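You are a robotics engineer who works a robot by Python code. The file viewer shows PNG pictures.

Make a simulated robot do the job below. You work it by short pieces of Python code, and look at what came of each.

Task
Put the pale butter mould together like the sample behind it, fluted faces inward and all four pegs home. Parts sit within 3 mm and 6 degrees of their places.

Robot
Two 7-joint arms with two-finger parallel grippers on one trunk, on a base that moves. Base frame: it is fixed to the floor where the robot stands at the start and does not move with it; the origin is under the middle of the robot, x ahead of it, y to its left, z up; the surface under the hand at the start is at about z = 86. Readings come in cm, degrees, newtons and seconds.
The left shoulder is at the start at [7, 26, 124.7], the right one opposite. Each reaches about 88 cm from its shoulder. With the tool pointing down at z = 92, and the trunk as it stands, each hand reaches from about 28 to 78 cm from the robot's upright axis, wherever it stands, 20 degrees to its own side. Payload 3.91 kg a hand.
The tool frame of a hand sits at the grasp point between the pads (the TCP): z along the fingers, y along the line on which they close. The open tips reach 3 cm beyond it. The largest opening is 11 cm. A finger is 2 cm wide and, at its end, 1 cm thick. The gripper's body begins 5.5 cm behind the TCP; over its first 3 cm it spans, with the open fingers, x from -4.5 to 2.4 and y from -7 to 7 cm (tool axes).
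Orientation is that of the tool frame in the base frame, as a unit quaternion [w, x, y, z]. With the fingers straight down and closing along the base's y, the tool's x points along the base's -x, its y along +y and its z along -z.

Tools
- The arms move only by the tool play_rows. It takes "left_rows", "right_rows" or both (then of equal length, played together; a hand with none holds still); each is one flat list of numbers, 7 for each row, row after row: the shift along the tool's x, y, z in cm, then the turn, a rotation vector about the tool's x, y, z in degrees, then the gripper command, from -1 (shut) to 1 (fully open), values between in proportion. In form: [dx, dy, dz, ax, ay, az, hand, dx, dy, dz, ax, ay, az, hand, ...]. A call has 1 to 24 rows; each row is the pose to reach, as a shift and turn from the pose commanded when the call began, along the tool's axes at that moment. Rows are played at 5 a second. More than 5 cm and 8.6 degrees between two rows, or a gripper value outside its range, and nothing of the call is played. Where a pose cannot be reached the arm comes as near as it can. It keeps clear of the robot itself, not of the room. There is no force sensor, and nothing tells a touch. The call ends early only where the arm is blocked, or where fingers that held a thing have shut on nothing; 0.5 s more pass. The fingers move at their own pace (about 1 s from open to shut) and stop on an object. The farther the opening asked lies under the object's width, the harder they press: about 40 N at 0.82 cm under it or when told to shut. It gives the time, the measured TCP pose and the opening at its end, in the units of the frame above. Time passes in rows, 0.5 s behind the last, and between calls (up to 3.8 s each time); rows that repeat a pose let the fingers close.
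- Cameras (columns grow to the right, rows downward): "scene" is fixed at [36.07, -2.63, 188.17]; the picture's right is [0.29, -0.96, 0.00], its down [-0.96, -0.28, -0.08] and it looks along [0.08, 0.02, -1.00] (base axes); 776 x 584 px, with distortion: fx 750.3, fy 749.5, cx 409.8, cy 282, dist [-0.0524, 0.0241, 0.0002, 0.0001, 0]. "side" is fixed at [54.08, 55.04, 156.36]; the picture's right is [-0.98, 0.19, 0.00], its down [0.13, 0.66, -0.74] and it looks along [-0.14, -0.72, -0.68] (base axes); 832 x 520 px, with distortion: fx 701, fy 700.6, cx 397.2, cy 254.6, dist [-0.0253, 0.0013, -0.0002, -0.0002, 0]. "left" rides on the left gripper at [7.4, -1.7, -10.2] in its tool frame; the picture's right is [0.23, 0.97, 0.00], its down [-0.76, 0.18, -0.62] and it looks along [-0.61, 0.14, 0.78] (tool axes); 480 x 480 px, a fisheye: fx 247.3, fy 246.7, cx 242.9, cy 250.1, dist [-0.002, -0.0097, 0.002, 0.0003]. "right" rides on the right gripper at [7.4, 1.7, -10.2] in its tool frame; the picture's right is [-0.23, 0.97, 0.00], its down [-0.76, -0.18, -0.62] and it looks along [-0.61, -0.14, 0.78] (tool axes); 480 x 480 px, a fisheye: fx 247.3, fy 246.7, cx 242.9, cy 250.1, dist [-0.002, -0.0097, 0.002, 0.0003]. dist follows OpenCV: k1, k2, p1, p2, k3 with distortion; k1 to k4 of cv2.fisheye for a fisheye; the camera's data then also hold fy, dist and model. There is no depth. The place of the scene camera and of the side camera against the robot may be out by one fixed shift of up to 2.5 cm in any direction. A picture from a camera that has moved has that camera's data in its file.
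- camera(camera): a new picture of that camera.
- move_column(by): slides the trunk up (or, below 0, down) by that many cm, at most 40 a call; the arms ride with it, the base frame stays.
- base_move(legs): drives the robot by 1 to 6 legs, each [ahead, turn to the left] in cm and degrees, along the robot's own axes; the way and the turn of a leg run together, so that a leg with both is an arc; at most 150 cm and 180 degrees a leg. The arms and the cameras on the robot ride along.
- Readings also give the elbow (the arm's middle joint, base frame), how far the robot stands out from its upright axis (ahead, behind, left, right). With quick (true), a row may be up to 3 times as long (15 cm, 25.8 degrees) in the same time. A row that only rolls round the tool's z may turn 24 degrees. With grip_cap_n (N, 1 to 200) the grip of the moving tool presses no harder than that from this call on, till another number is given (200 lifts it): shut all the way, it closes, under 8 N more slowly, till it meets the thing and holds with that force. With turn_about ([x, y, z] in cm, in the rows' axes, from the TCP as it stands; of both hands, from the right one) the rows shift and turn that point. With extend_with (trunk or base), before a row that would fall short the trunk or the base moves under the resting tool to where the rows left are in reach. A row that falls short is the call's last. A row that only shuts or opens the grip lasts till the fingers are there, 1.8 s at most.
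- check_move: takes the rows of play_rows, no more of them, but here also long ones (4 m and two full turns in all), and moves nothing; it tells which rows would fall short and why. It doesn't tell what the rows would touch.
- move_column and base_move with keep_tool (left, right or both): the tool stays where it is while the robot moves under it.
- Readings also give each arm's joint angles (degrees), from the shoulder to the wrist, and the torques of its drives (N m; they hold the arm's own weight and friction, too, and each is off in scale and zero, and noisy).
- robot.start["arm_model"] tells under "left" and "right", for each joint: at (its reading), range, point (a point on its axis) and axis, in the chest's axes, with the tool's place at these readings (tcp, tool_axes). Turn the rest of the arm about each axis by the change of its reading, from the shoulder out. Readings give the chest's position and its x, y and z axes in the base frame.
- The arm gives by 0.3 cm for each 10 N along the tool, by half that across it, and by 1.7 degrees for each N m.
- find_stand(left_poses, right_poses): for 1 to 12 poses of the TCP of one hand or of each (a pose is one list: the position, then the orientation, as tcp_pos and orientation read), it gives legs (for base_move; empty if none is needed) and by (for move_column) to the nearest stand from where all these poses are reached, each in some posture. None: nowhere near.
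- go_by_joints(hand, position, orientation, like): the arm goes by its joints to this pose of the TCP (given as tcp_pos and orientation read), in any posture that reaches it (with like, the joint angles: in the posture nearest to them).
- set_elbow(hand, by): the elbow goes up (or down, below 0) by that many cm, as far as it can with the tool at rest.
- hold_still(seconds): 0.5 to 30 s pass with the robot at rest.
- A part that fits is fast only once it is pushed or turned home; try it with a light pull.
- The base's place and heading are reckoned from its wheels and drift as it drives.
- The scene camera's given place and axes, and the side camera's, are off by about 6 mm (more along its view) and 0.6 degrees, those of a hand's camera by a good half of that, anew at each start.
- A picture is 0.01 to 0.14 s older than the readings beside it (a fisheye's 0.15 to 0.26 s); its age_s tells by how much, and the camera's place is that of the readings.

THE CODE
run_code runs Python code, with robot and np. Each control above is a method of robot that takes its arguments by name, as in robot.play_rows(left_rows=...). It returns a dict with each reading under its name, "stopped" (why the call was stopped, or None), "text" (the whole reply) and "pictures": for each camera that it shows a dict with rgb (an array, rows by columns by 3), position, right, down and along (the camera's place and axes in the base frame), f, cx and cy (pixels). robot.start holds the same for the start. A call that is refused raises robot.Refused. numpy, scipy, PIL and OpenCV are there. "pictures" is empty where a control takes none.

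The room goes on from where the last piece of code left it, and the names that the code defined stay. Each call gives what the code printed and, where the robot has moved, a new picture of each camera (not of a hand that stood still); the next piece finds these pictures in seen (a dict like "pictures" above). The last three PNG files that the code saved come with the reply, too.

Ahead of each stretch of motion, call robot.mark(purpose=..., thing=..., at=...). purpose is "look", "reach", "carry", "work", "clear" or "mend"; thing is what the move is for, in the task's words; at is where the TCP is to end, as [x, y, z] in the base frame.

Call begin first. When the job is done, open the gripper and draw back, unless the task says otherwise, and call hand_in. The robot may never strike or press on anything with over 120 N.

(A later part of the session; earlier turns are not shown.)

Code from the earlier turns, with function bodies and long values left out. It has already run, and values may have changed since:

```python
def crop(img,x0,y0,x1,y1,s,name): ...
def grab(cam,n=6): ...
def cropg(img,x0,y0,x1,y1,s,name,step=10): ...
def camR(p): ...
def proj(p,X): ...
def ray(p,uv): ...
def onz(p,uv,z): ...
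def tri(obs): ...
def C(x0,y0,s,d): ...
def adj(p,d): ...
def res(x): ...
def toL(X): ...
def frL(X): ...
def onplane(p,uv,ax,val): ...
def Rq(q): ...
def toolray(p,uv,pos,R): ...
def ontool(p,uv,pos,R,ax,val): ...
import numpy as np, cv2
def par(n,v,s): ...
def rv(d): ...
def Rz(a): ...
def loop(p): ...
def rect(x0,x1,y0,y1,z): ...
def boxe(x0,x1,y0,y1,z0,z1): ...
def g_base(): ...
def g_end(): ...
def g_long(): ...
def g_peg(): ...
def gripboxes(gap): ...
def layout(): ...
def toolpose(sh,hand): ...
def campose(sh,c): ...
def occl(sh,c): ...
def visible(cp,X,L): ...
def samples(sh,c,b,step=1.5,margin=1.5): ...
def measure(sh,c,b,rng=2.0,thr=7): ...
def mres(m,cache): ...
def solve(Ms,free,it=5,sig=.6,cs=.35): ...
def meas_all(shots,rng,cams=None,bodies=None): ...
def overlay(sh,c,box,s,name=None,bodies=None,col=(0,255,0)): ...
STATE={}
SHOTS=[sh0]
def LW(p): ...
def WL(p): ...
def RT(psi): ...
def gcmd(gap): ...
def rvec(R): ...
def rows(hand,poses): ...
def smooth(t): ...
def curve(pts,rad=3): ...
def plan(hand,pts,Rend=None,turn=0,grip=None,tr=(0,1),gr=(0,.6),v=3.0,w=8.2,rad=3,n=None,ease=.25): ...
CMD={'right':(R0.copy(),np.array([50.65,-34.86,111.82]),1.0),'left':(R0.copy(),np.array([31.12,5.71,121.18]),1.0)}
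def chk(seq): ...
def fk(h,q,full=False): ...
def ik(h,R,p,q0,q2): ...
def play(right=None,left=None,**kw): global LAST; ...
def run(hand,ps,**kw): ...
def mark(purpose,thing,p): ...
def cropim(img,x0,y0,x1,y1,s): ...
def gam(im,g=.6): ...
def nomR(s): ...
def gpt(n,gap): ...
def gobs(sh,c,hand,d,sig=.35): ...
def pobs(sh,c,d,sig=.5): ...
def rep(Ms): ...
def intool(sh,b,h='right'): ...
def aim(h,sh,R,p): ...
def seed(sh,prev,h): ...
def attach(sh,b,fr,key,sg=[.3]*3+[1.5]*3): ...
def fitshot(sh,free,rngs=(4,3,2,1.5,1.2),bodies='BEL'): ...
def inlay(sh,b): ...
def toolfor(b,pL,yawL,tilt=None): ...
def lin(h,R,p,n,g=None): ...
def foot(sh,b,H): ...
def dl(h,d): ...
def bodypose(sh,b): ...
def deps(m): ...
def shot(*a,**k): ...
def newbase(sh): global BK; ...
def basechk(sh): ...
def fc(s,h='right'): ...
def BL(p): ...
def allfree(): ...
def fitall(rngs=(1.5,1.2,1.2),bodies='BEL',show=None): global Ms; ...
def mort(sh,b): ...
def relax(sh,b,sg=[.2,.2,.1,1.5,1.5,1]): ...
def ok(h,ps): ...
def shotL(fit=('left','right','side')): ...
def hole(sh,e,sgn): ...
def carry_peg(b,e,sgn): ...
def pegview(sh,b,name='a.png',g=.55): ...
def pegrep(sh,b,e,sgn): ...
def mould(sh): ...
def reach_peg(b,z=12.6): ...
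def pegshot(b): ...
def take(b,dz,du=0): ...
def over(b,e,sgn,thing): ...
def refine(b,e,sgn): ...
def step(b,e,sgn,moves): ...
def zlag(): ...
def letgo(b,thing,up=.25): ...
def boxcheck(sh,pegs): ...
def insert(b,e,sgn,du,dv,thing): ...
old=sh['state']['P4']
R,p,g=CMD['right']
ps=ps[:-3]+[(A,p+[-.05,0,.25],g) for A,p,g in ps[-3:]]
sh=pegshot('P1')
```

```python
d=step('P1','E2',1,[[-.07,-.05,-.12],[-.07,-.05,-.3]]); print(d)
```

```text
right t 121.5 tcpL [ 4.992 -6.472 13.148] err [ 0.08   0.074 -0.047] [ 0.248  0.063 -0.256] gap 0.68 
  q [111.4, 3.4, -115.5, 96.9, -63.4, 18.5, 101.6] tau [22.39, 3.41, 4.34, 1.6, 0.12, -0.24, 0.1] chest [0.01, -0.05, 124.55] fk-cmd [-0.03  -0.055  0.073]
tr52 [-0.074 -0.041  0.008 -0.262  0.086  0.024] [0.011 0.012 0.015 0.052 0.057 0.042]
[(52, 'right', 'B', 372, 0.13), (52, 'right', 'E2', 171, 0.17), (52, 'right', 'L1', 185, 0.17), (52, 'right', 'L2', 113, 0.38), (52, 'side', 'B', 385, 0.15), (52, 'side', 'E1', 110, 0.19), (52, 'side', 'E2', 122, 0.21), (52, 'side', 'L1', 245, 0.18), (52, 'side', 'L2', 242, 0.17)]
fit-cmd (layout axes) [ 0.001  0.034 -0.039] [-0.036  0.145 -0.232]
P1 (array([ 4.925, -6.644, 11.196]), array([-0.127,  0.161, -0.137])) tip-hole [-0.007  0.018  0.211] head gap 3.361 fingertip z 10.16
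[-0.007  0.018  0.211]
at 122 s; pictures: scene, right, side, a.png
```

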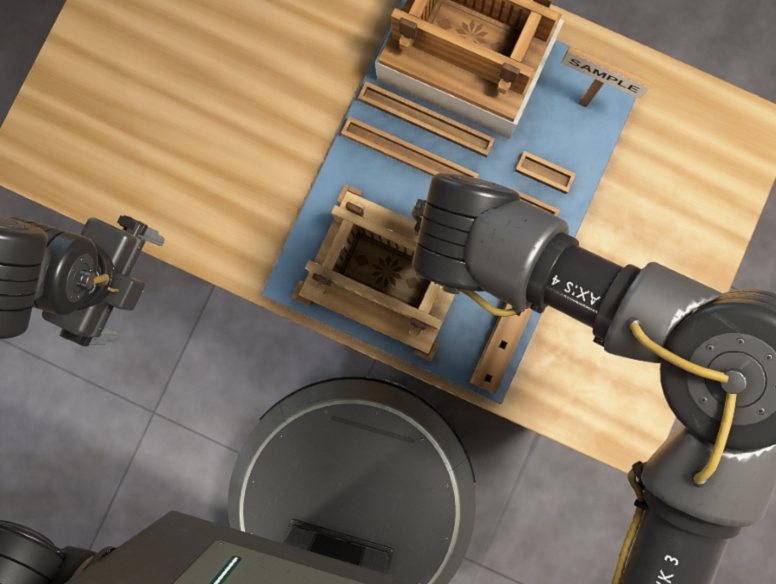

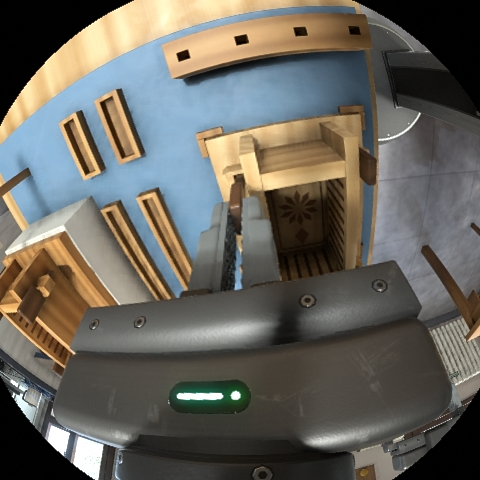

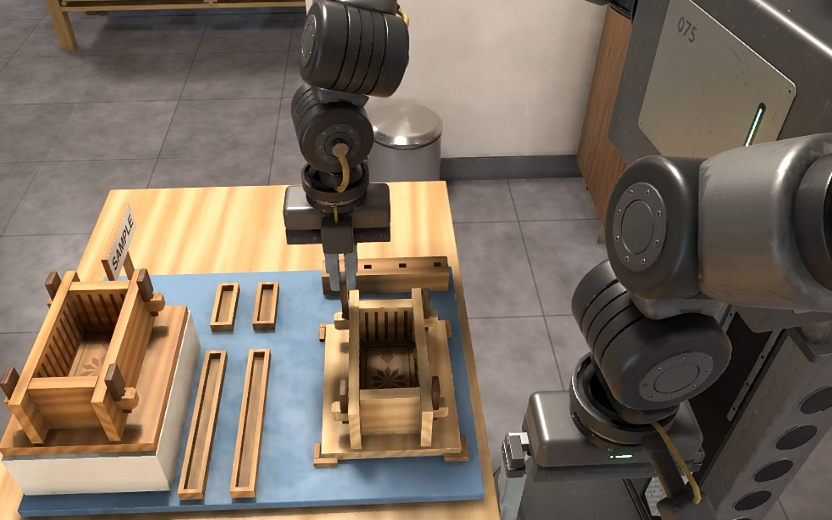

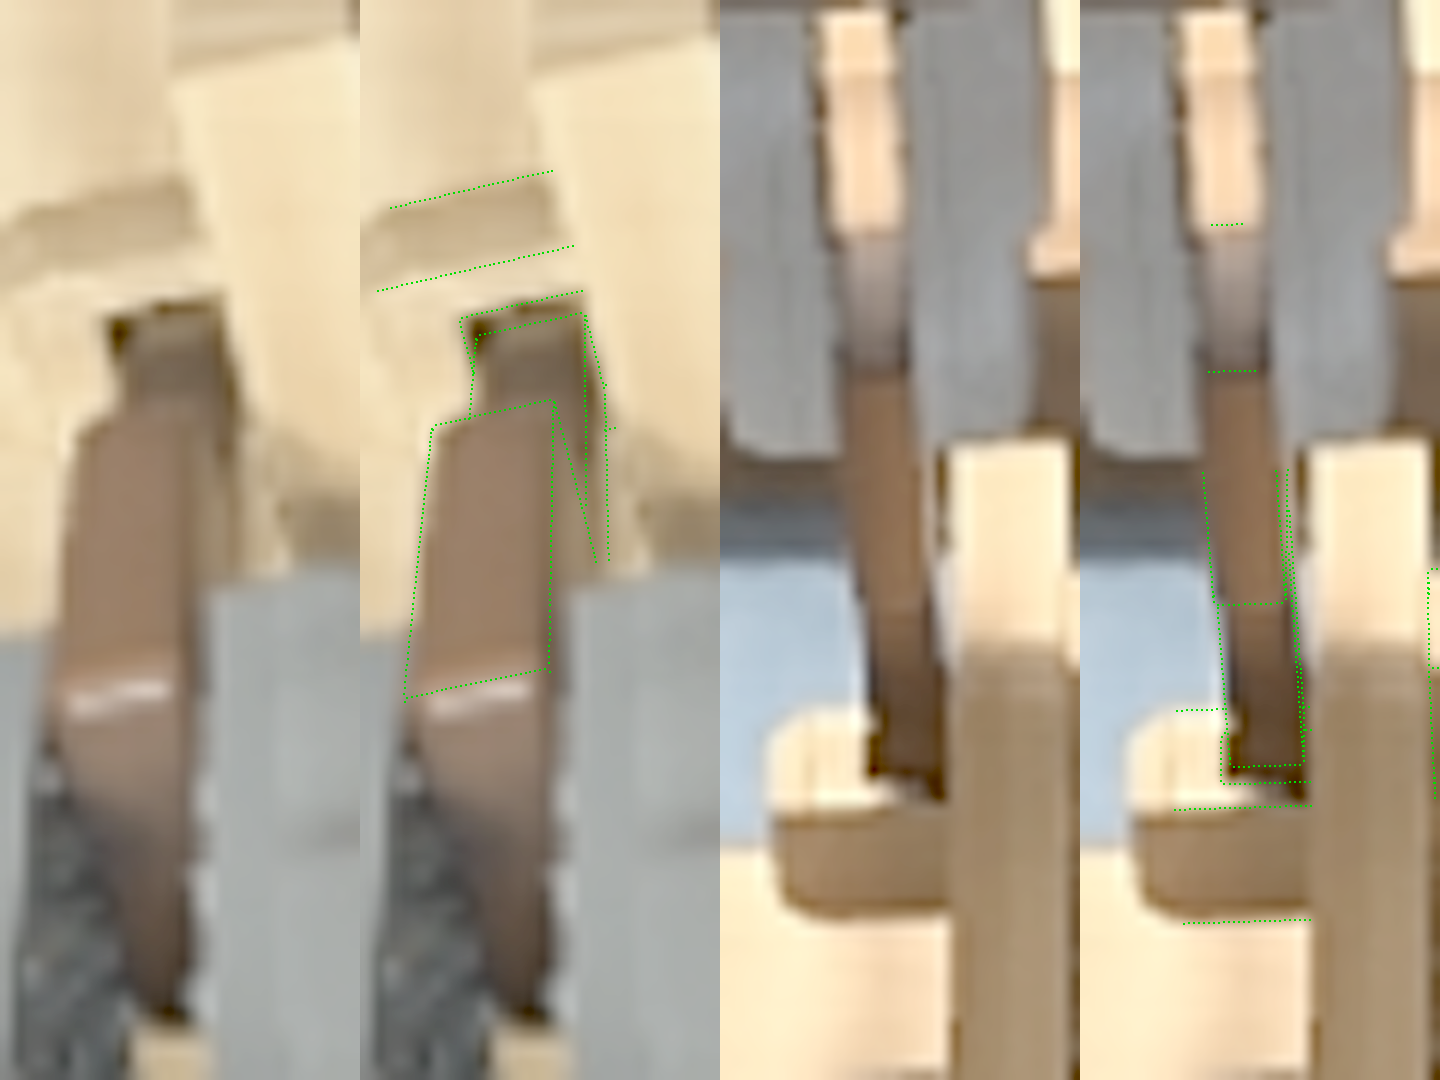

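```python
d=insert('P1','E2',1,-d[0]*.6+.01,-d[1]*.5,'fourth peg, push it home in the far right tenon'); print(d)
```

```text
right t 122.7 tcpL [ 4.997 -6.502 12.248] err [0.067 0.055 0.053] [ 0.248  0.063 -0.256] gap 0.68 
  q [110.4, 3.2, -115.9, 96.6, -63.1, 17.5, 101.4] tau [22.51, 3.19, 4.53, 1.51, 0.06, -0.23, 0.1] chest [0.02, -0.06, 124.55] fk-cmd [ 0.028 -0.015  0.179]
tr53 [-0.091 -0.006 -0.026 -0.154  0.029 -0.01 ] [0.01  0.011 0.014 0.049 0.055 0.041]
[(53, 'right', 'B', 391, 0.13), (53, 'right', 'E2', 179, 0.17), (53, 'right', 'L1', 177, 0.22), (53, 'right', 'L2', 109, 0.31), (53, 'side', 'B', 384, 0.15), (53, 'side', 'E1', 112, 0.19), (53, 'side', 'E2', 122, 0.18), (53, 'side', 'L1', 246, 0.16), (53, 'side', 'L2', 235, 0.17)]
fit-cmd (layout axes) [-0.031  0.045  0.027] [ 0.08   0.105 -0.267]
P1 (array([ 4.909, -6.638, 10.262]), array([-0.011,  0.121, -0.172])) tip-hole [-0.019  0.037 -0.723] head gap 2.427 fingertip z 9.22
right t 124.0 tcpL [ 4.979 -6.656  9.918] err [ 0.021 -0.075  0.11 ] [ 0.162 -0.012 -0.256] gap 0.68 
  q [107.8, 2.8, -116.8, 96.0, -62.3, 15.0, 101.2] tau [21.41, 2.44, 4.09, 2.04, 0.16, -0.03, 0.12] chest [-0.01, -0.07, 124.56] fk-cmd [0.018 0.088 0.281]
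tr54 [-0.012  0.162 -0.028 -0.11   0.017 -0.052] [0.008 0.009 0.012 0.049 0.064 0.045]
[(54, 'right', 'B', 332, 0.17), (54, 'right', 'E2', 187, 0.2), (54, 'right', 'L1', 183, 0.16), (54, 'right', 'L2', 102, 0.27), (54, 'side', 'B', 399, 0.15), (54, 'side', 'E1', 109, 0.19), (54, 'side', 'E2', 114, 0.23), (54, 'side', 'L1', 239, 0.2), (54, 'side', 'L2', 213, 0.21)]
fit-cmd (layout axes) [-0.004  0.087  0.082] [ 0.051  0.013 -0.308]
P1 (array([ 4.948, -6.615,  7.93 ]), array([-0.04 ,  0.03 , -0.213])) tip-hole [ 0.031  0.056 -3.055] head gap 0.095 fingertip z 6.89
[ 0.031  0.056 -3.055]
at 124 s; pictures: scene, right, side, a.png
```

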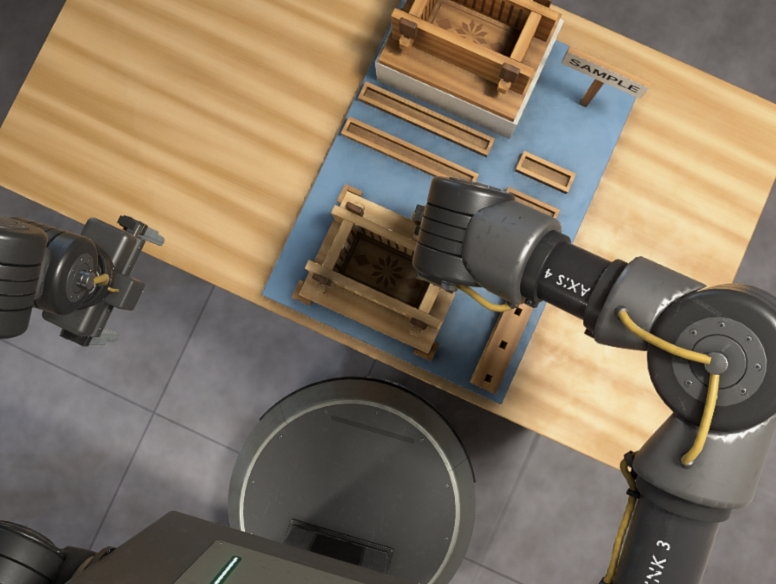

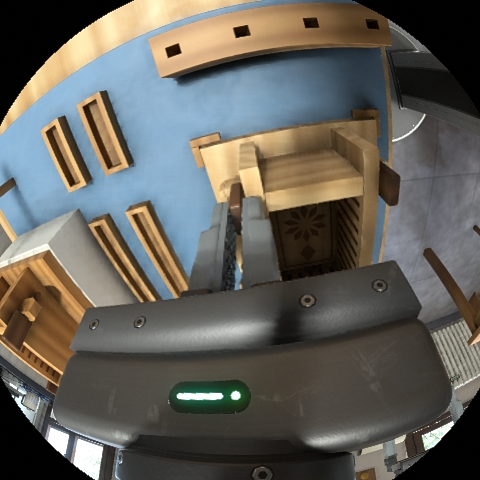

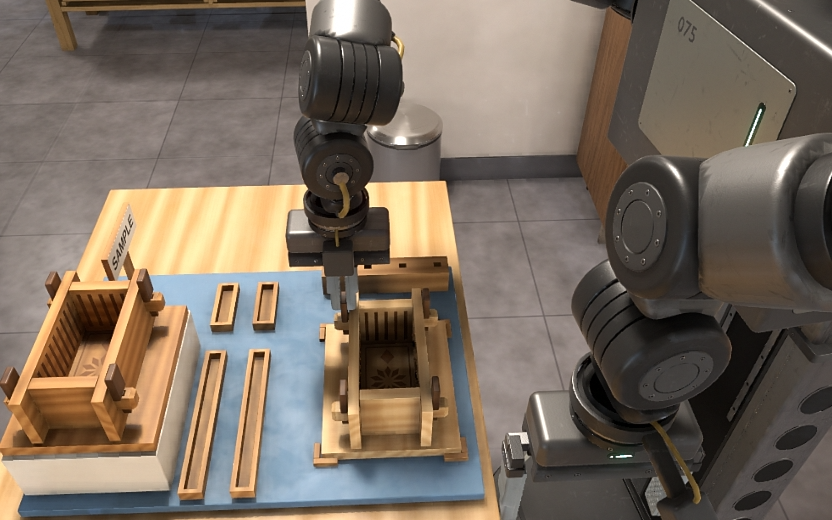

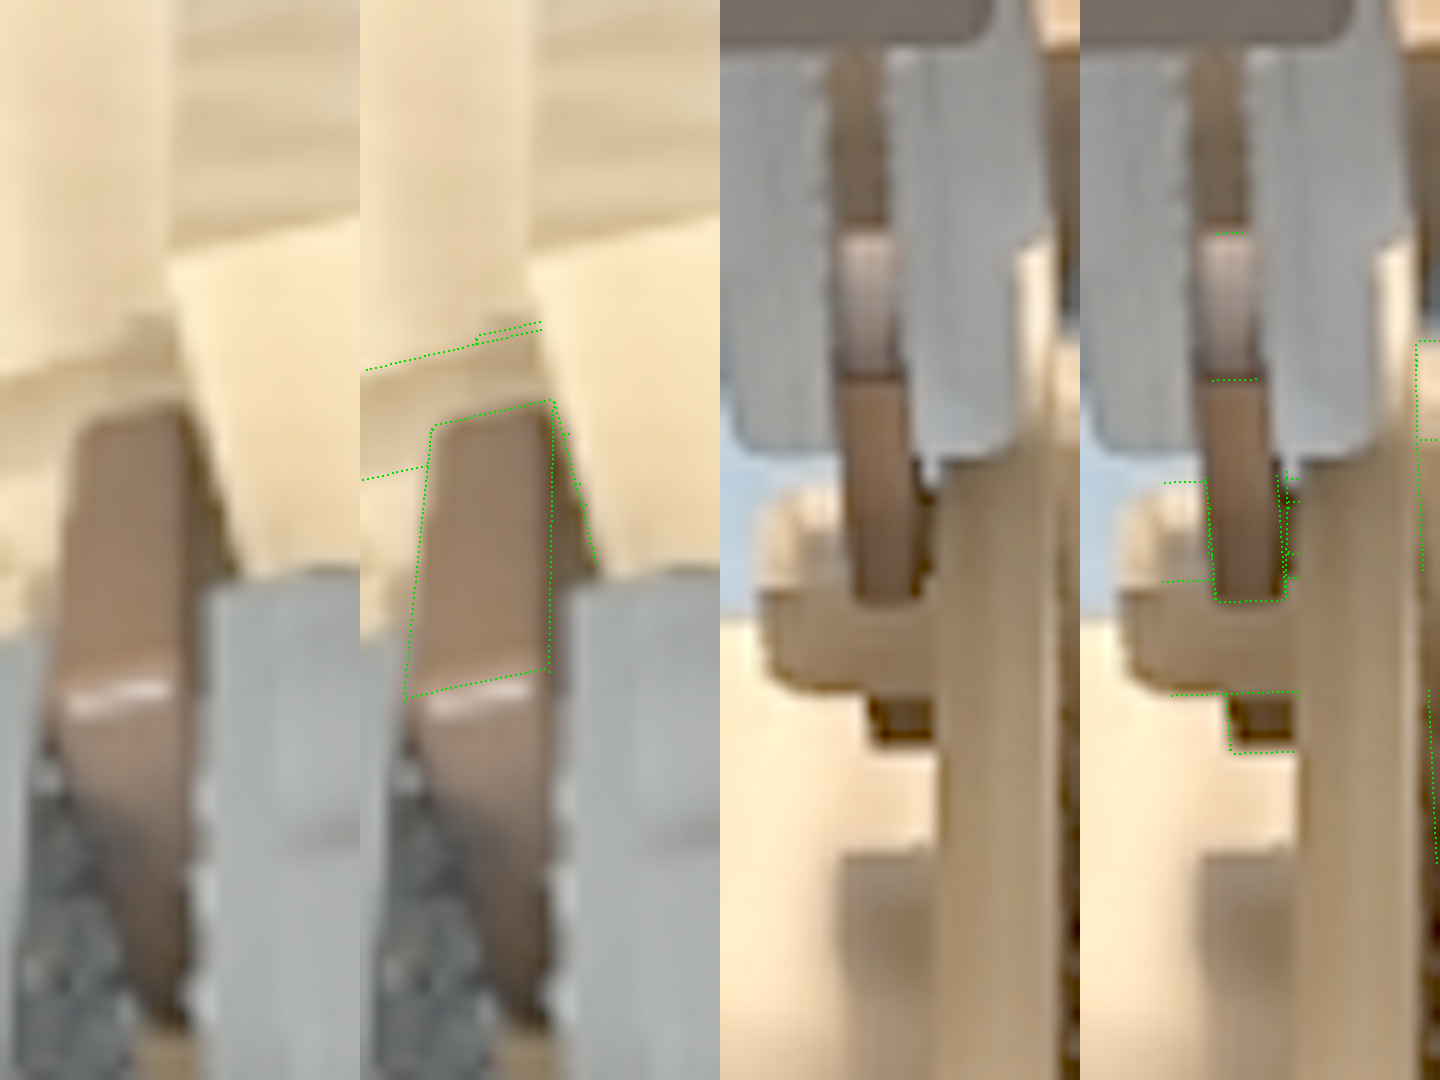

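```python
letgo('P1','fourth peg',up=.05)
c=WL(CMD['right'][1])
mark('clear','fourth peg',LW([c[0],c[1],14.5]))
ps=plan('right',[LW([c[0],c[1],14.5])],grip=gcmd(6.),gr=(.4,1.)); ok('right',ps); prev=SHOTS[-1]; run('right',ps)
sh=shot(); seed(sh,prev,'right'); fitshot(sh,[sh['right_k']],(4,3,2,1.5,1.2),bodies='BEL'); boxcheck(sh,['P1','P2','P3','P4'])
```

```text
right t 124.9 tcpL [ 4.878 -6.792  9.858] err [-0.099 -0.195  0.   ] [ 0.162 -0.012 -0.256] gap 2.38 
  q [107.8, 3.0, -116.8, 96.3, -62.4, 14.9, 101.3] tau [22.03, 1.9, 3.99, 1.48, 0.01, -0.29, 0.08] chest [0.0, -0.05, 124.55] fk-cmd [-0.054 -0.089  0.21 ]
4 every row is in reach
right t 126.0 tcpL [ 5.04  -6.728 14.648] err [ 0.071 -0.155  0.148] [ 0.162 -0.012  0.067] gap 5.99 
  q [113.0, 3.4, -115.1, 96.8, -63.7, 20.0, 101.1] tau [21.83, 3.11, 4.26, 1.23, -0.08, -0.08, 0.04] chest [-0.02, 0.02, 124.73] fk-cmd [0.081 0.079 0.156]
tr55 [ 0.013  0.241 -0.468 -0.032 -0.044 -0.077] [0.01  0.012 0.014 0.054 0.05  0.036]
[(55, 'right', 'B', 329, 0.11), (55, 'right', 'E1', 9, 0.07), (55, 'right', 'E2', 154, 0.18), (55, 'right', 'L1', 175, 0.17), (55, 'right', 'L2', 217, 0.29), (55, 'side', 'B', 381, 0.15), (55, 'side', 'E1', 109, 0.18), (55, 'side', 'E2', 116, 0.21), (55, 'side', 'L1', 250, 0.18), (55, 'side', 'L2', 246, 0.16)]
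E1_55 [0.038 6.651 6.533 0.421 0.019 0.147] [0.021 0.01  0.014 0.274 0.197 0.161]
E2_55 [-0.005 -6.678  6.542 -0.046 -0.054  0.177] [0.015 0.005 0.009 0.233 0.168 0.112]
L1_55 [-3.899  0.019  6.591 -0.132  0.185 -0.031] [0.005 0.012 0.016 0.135 0.08  0.04 ]
L2_55 [ 3.813  0.005  6.58   0.012 -0.243 -0.09 ] [0.004 0.012 0.021 0.169 0.085 0.034]
B_s55 [-0.076 -0.006  0.118] [0.004 0.004 0.034]
P1_a [ 4.92  -6.618  7.947 -0.03   0.989  0.451] [0.01  0.023 0.043 0.578 0.297 0.566]
P2_a [ 4.919  6.639  7.944 -0.066  0.031 -1.777] [0.017 0.031 0.038 0.525 0.41  0.861]
P3_a [-4.874 -6.811  8.119  0.52   1.124  0.626] [0.016 0.027 0.041 0.844 0.495 0.762]
P4_a [-4.965  6.641  7.915 -0.402 -0.443 -0.238] [0.015 0.042 0.061 0.609 0.454 0.774]
[(55, 'right', 'B', 330, 0.11), (55, 'right', 'E1', 16, 0.17), (55, 'right', 'E2', 136, 0.16), (55, 'right', 'L1', 175, 0.14), (55, 'right', 'L2', 244, 0.25), (55, 'right', 'P1', 71, 0.26), (55, 'right', 'P2', 13, 0.27), (55, 'right', 'P3', 43, 0.14), (55, 'side', 'B', 382, 0.15), (55, 'side', 'E1', 119, 0.2), (55, 'side', 'E2', 117, 0.2), (55, 'side', 'L1', 260, 0.19), (55, 'side', 'L2', 266, 0.17), (55, 'side', 'P1', 52, 0.42), (55, 'side', 'P2', 50, 0.51), (55, 'side', 'P3', 39, 0.47), (55, 'side', 'P4', 49, 0.23), (55, 'scene', 'B', 350, 0.1), (55, 'scene', 'E1', 72, 0.2), (55, 'scene', 'E2', 42, 0.31), (55, 'scene', 'L1', 229, 0.16), (55, 'scene', 'L2', 44, 0.21), (55, 'scene', 'P2', 19, 0.14), (55, 'scene', 'P3', 26, 0.16), (55, 'scene', 'P4', 28, 0.38)]
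E1 mortise [3.836 6.694 3.734] tenon [6.037 6.688 3.681] diff [-2.201  0.007  0.053] bottom z -0.002 gap to shoulder -0.03
E2 mortise [ 3.815 -6.684  3.731] tenon [ 5.998 -6.662  3.697] diff [-2.183 -0.022  0.033] bottom z -0.006 gap to shoulder -0.012
E2 mortise [-3.912 -6.676  3.759] tenon [-6.002 -6.699  3.686] diff [2.09  0.022 0.073] bottom z 0.028 gap to shoulder 0.081
E1 mortise [-3.905  6.702  3.728] tenon [-5.963  6.657  3.684] diff [2.058 0.045 0.044] bottom z -0.014 gap to shoulder 0.113
at 126 s; pictures: scene, right, side, a.png, b.png
```

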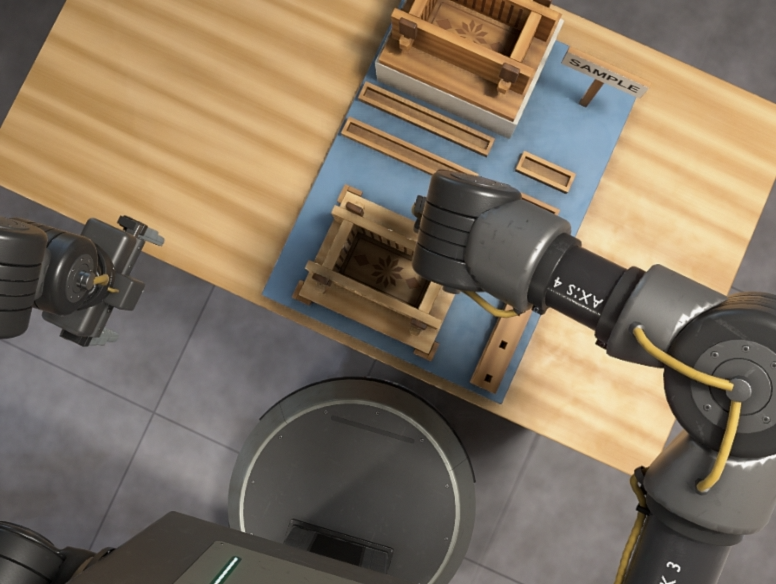

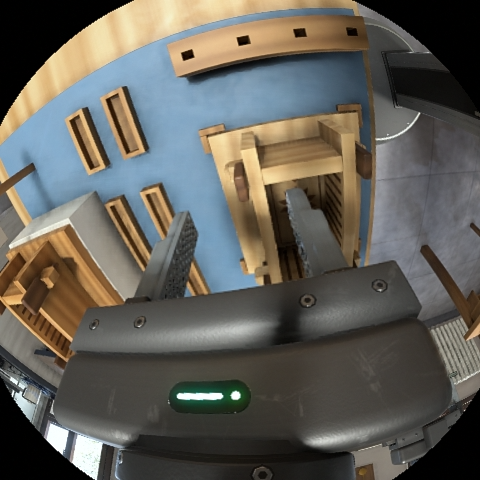

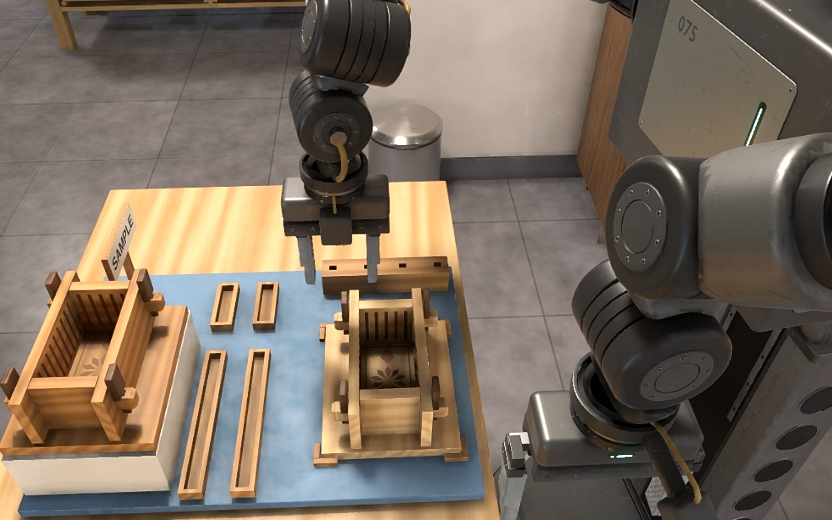

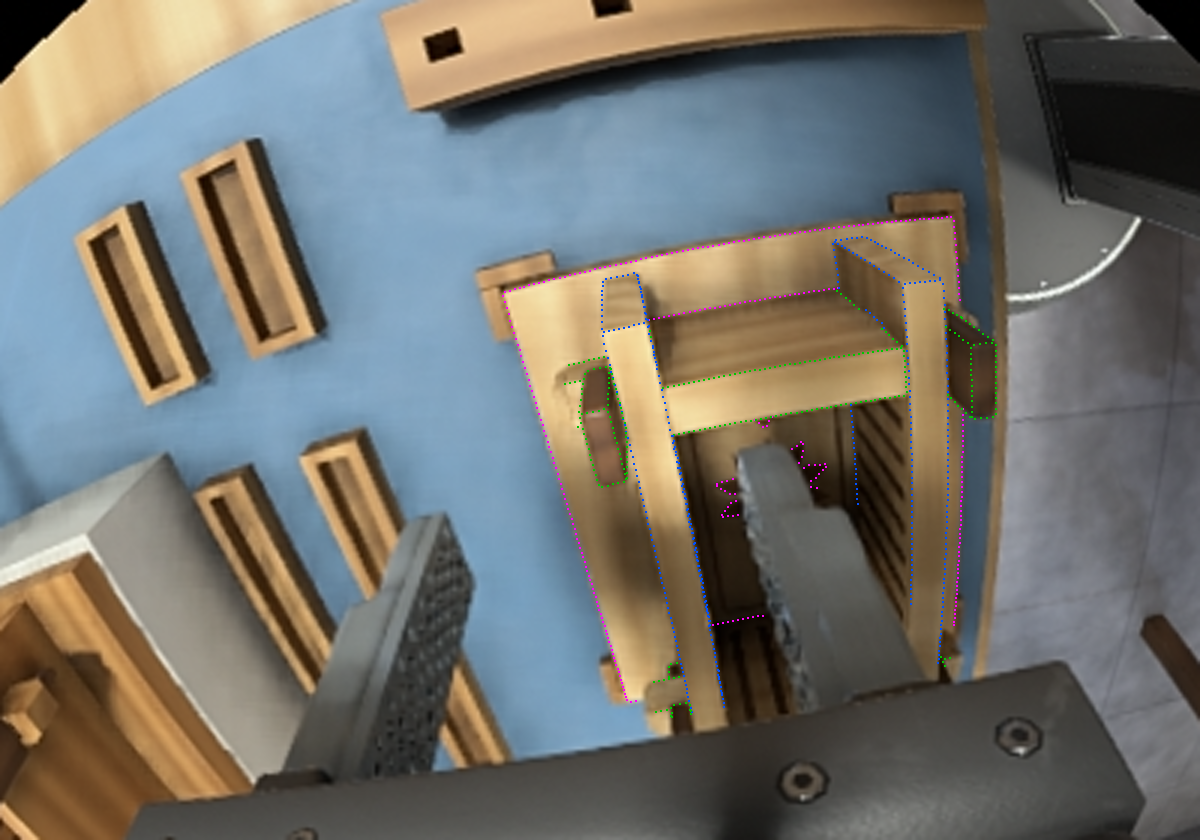

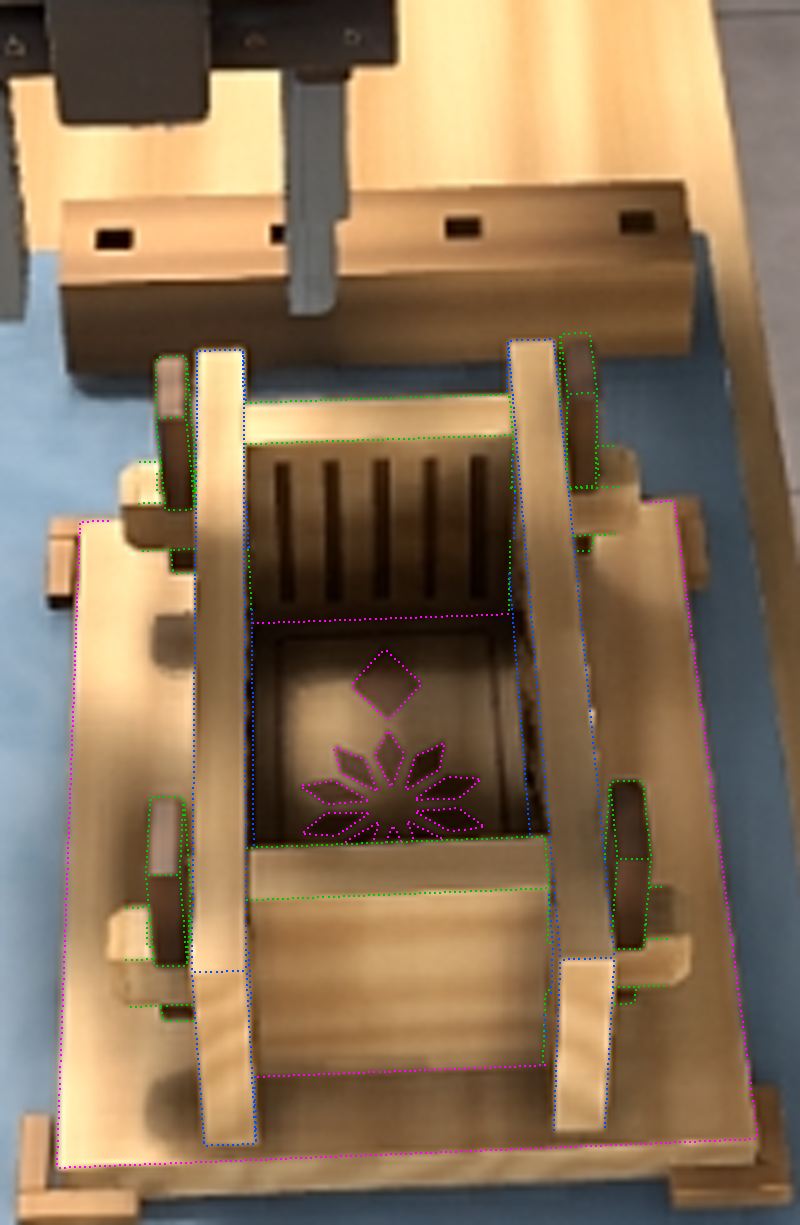

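```python
import cv2
from PIL import Image
print(SHOTS[-1].keys(), len(SHOTS))
ims=[robot.camera(camera='side')['pictures']['side']['rgb'].astype(float) for _ in range(4)]
im=np.mean(ims,0)
def crop(im,box,s,g=.6):
    x0,y0,x1,y1=box; c=im[y0:y1,x0:x1]; c=(np.clip(c/255,0,1)**g*255).astype(np.uint8)
    return cv2.resize(c,None,fx=s,fy=s,interpolation=cv2.INTER_CUBIC)
Image.fromarray(np.vstack([crop(im,(325,278,450,342),11),crop(im,(325,368,450,432),11)])).save('a.png')
Image.fromarray(crop(im,(0,255,180,450),7,.8)).save('b.png')
r=robot.camera(camera='right')['pictures']['right']['rgb'].astype(float)
Image.fromarray(crop(r,(210,110,390,215),8,.7)).save('c.png')
```

```text
dict_keys(['pics', 'state', 'left_k', 'right_k', 'use', 'cmd', 'i', 'left', 'left_gap', 'right', 'right_gap', 'cmd_left', 'cmd_right', 'Bk']) 56
at 126 s; pictures: a.png, b.png, c.png
```

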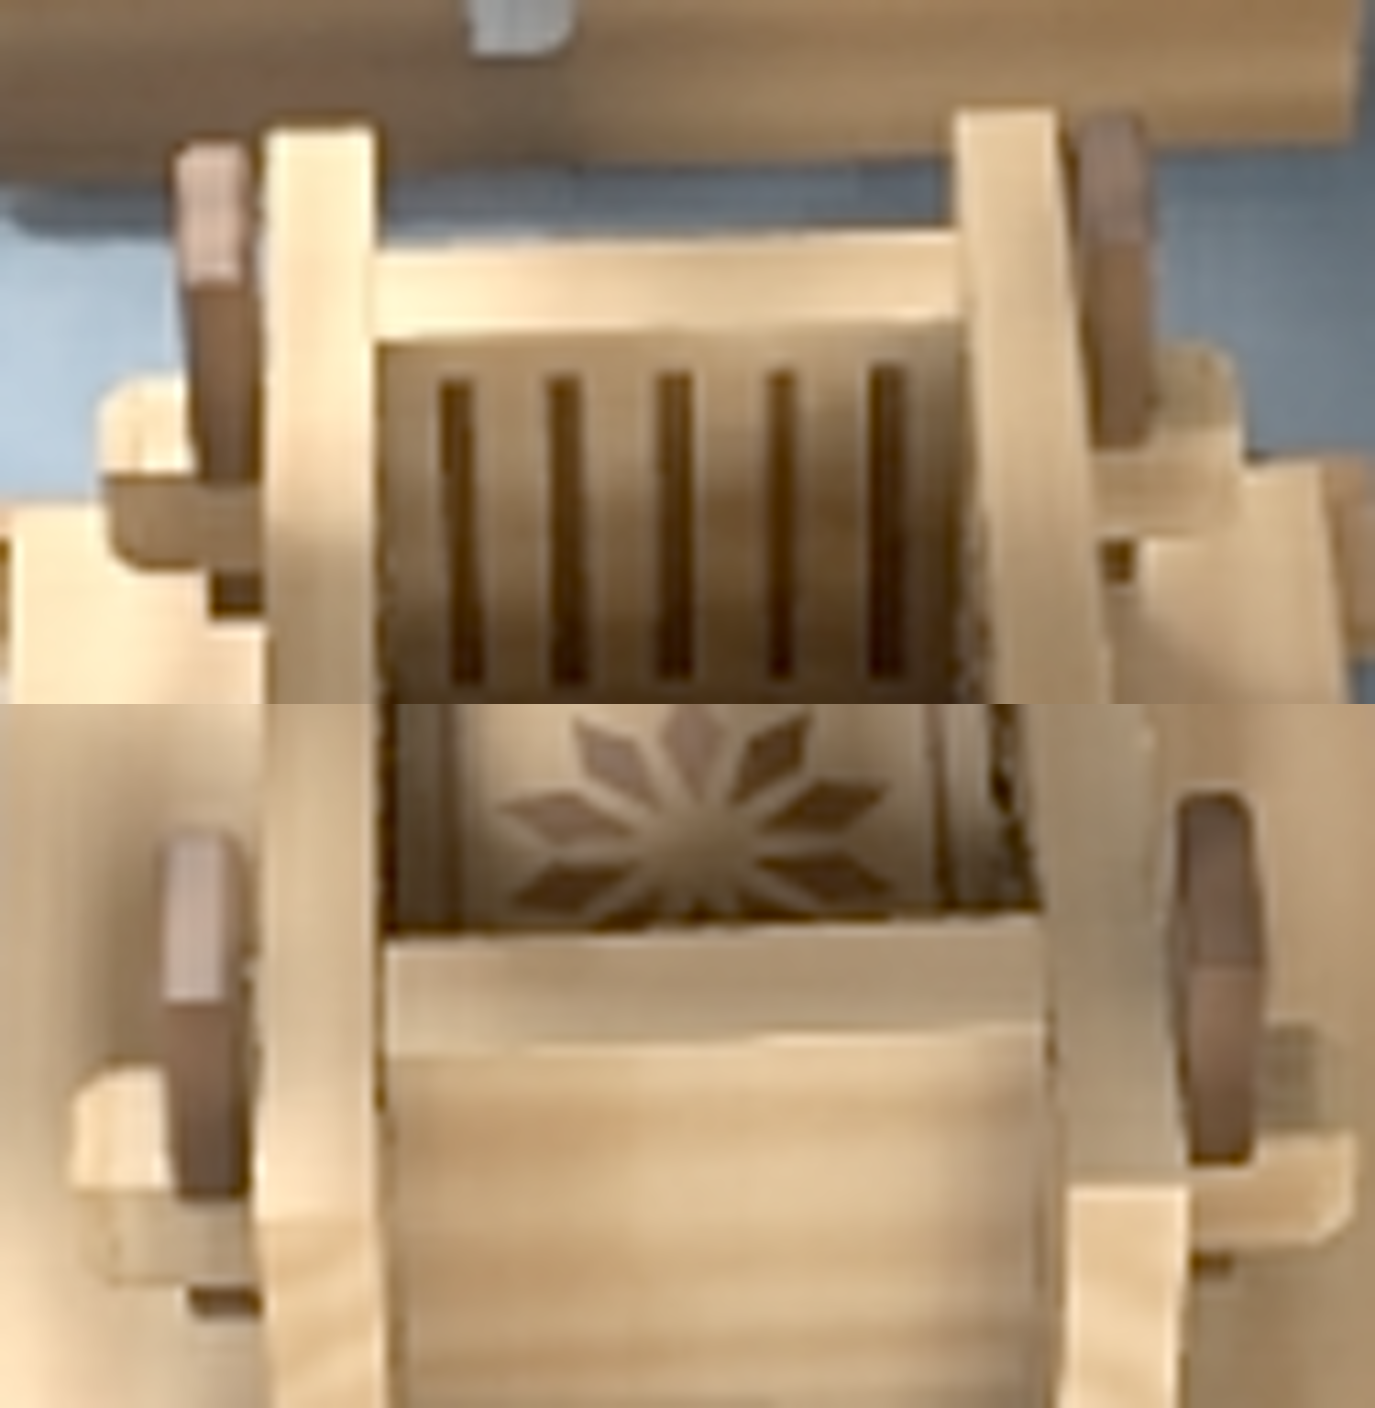

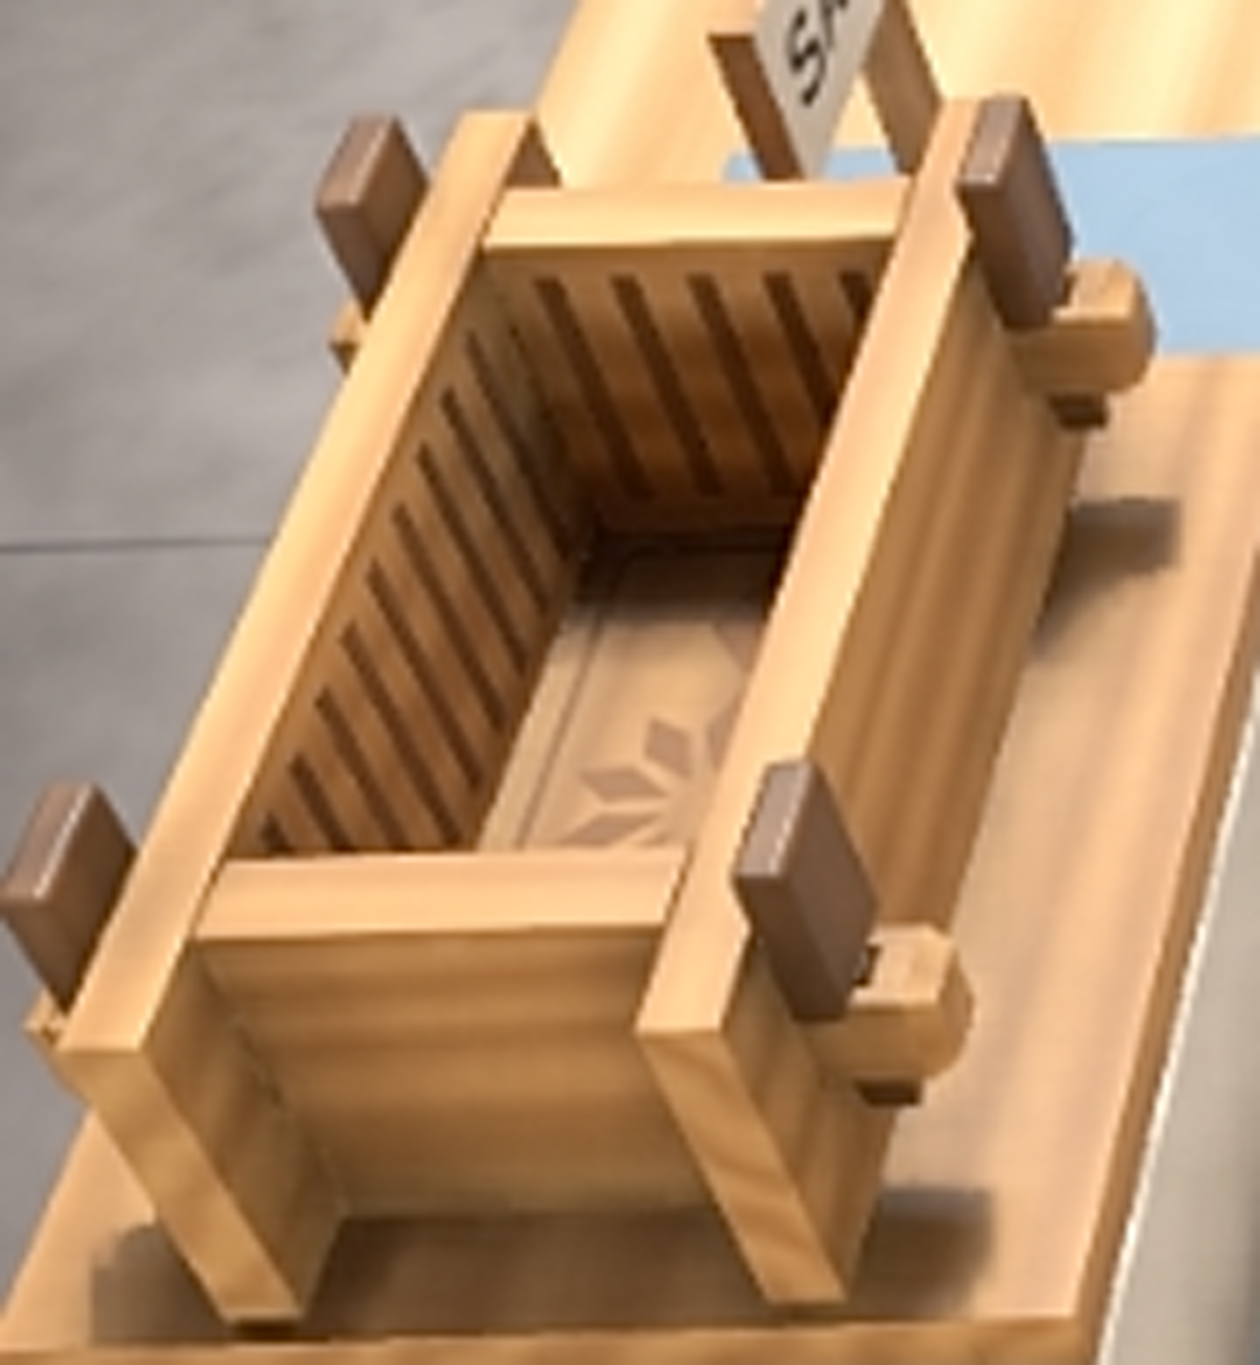

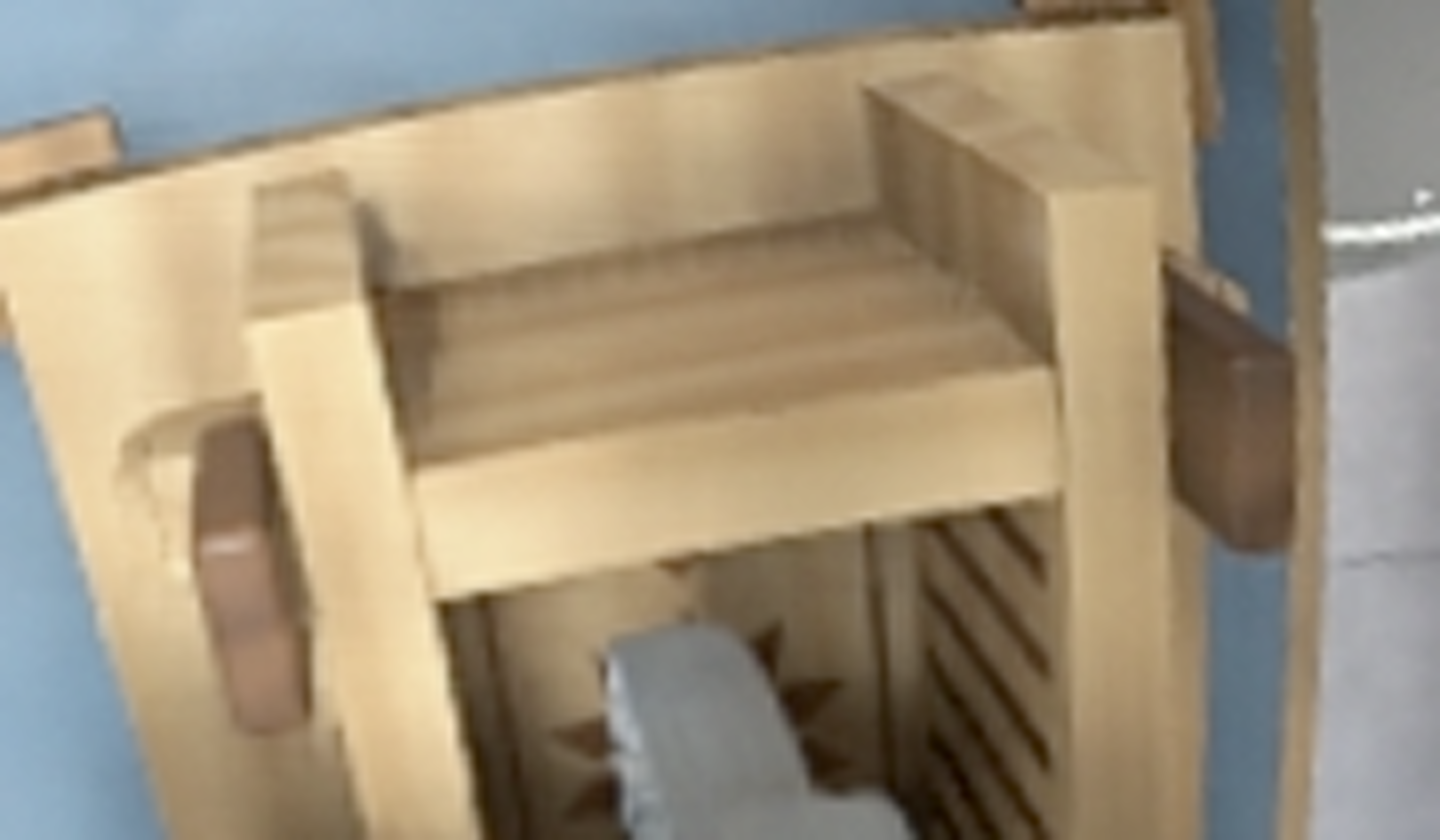

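```python
mark('clear','butter mould',LW([0,-25,18]))
ps=plan('right',[LW([0,-25,18])],grip=1.,gr=(0.,.7)); ok('right',ps); prev=SHOTS[-1]; run('right',ps)
sh=shot(); sh['use']=['side','scene']
fitshot(sh,[relax(sh,b,[.15,.1,.03,.4,.4,.5]) for b in('E1','E2','L1','L2')]+[newbase(sh)]+[STATE[p][1] for p in ['P1','P2','P3','P4']],(2,1.5,1.2),bodies=['B','E','L','P1','P2','P3','P4']); mort(sh,'L2'); mort(sh,'L1')
im=np.mean([robot.camera(camera='scene')['pictures']['scene']['rgb'].astype(float) for _ in range(3)],0)
Image.fromarray(crop(im,(280,170,490,375),5,.7)).save('a.png')
s0=robot.start['pictures']['scene']['rgb'].astype(float)
Image.fromarray(np.hstack([crop(s0,(250,0,660,420),2,1),crop(im,(250,0,660,420),2,1)])).save('b.png')
```

```text
9 every row is in reach
right t 128.1 tcpL [  0.055 -25.087  18.098] err [ 0.042 -0.094  0.098] [ 0.162 -0.012  0.067] gap 10.98 
  q [122.0, 31.4, -116.8, 127.8, -66.2, 15.9, 101.5] tau [18.33, -2.97, 4.16, 1.5, -0.06, -0.07, 0.04] chest [0.06, -0.11, 124.77] fk-cmd [-0.046  0.073  0.007]
E1_56 [0.04  6.647 6.525 0.444 0.007 0.155] [0.021 0.008 0.014 0.276 0.258 0.182]
E2_56 [-0.044 -6.666  6.563  0.083  0.042  0.161] [0.022 0.009 0.014 0.311 0.232 0.204]
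L1_56 [-3.906  0.028  6.587 -0.181  0.098 -0.013] [0.005 0.024 0.024 0.189 0.098 0.041]
L2_56 [ 3.812  0.003  6.58  -0.036  0.058 -0.142] [0.005 0.025 0.025 0.191 0.095 0.042]
B_s56 [-0.071 -0.003  0.108] [0.004 0.004 0.039]
P1_a [ 4.93  -6.65   7.935  0.165  1.222 -1.178] [0.016 0.048 0.062 0.733 0.455 0.887]
P2_a [ 4.948  6.631  7.935 -0.242  0.983 -1.413] [0.014 0.036 0.054 0.522 0.442 0.775]
P3_a [-4.859 -6.737  7.926 -0.059  0.999  0.377] [0.015 0.065 0.094 1.008 0.562 0.928]
P4_a [-4.973  6.611  7.954 -0.022 -0.221  0.948] [0.016 0.045 0.063 0.566 0.443 0.827]
[(56, 'side', 'B', 415, 0.13), (56, 'side', 'E1', 106, 0.2), (56, 'side', 'E2', 123, 0.17), (56, 'side', 'L1', 265, 0.16), (56, 'side', 'L2', 254, 0.18), (56, 'side', 'P1', 51, 0.27), (56, 'side', 'P2', 61, 0.34), (56, 'side', 'P3', 38, 0.57), (56, 'side', 'P4', 50, 0.19), (56, 'scene', 'B', 532, 0.08), (56, 'scene', 'E1', 80, 0.11), (56, 'scene', 'E2', 78, 0.1), (56, 'scene', 'L1', 213, 0.2), (56, 'scene', 'L2', 242, 0.16), (56, 'scene', 'P1', 20, 0.13), (56, 'scene', 'P2', 22, 0.08), (56, 'scene', 'P3', 26, 0.08), (56, 'scene', 'P4', 26, 0.72)]
E1 mortise [3.826 6.69  3.728] tenon [6.04  6.685 3.673] diff [-2.214  0.005  0.055] bottom z -0.009 gap to shoulder -0.043
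E2 mortise [ 3.793 -6.688  3.737] tenon [ 5.954 -6.645  3.708] diff [-2.161 -0.043  0.029] bottom z 0.002 gap to shoulder 0.01
E2 mortise [-3.912 -6.67   3.76 ] tenon [-6.046 -6.678  3.717] diff [2.134 0.008 0.044] bottom z 0.032 gap to shoulder 0.037
E1 mortise [-3.909  6.708  3.718] tenon [-5.96   6.653  3.675] diff [2.051 0.056 0.043] bottom z -0.026 gap to shoulder 0.12
at 128 s; pictures: scene, right, side, a.png, b.png
```

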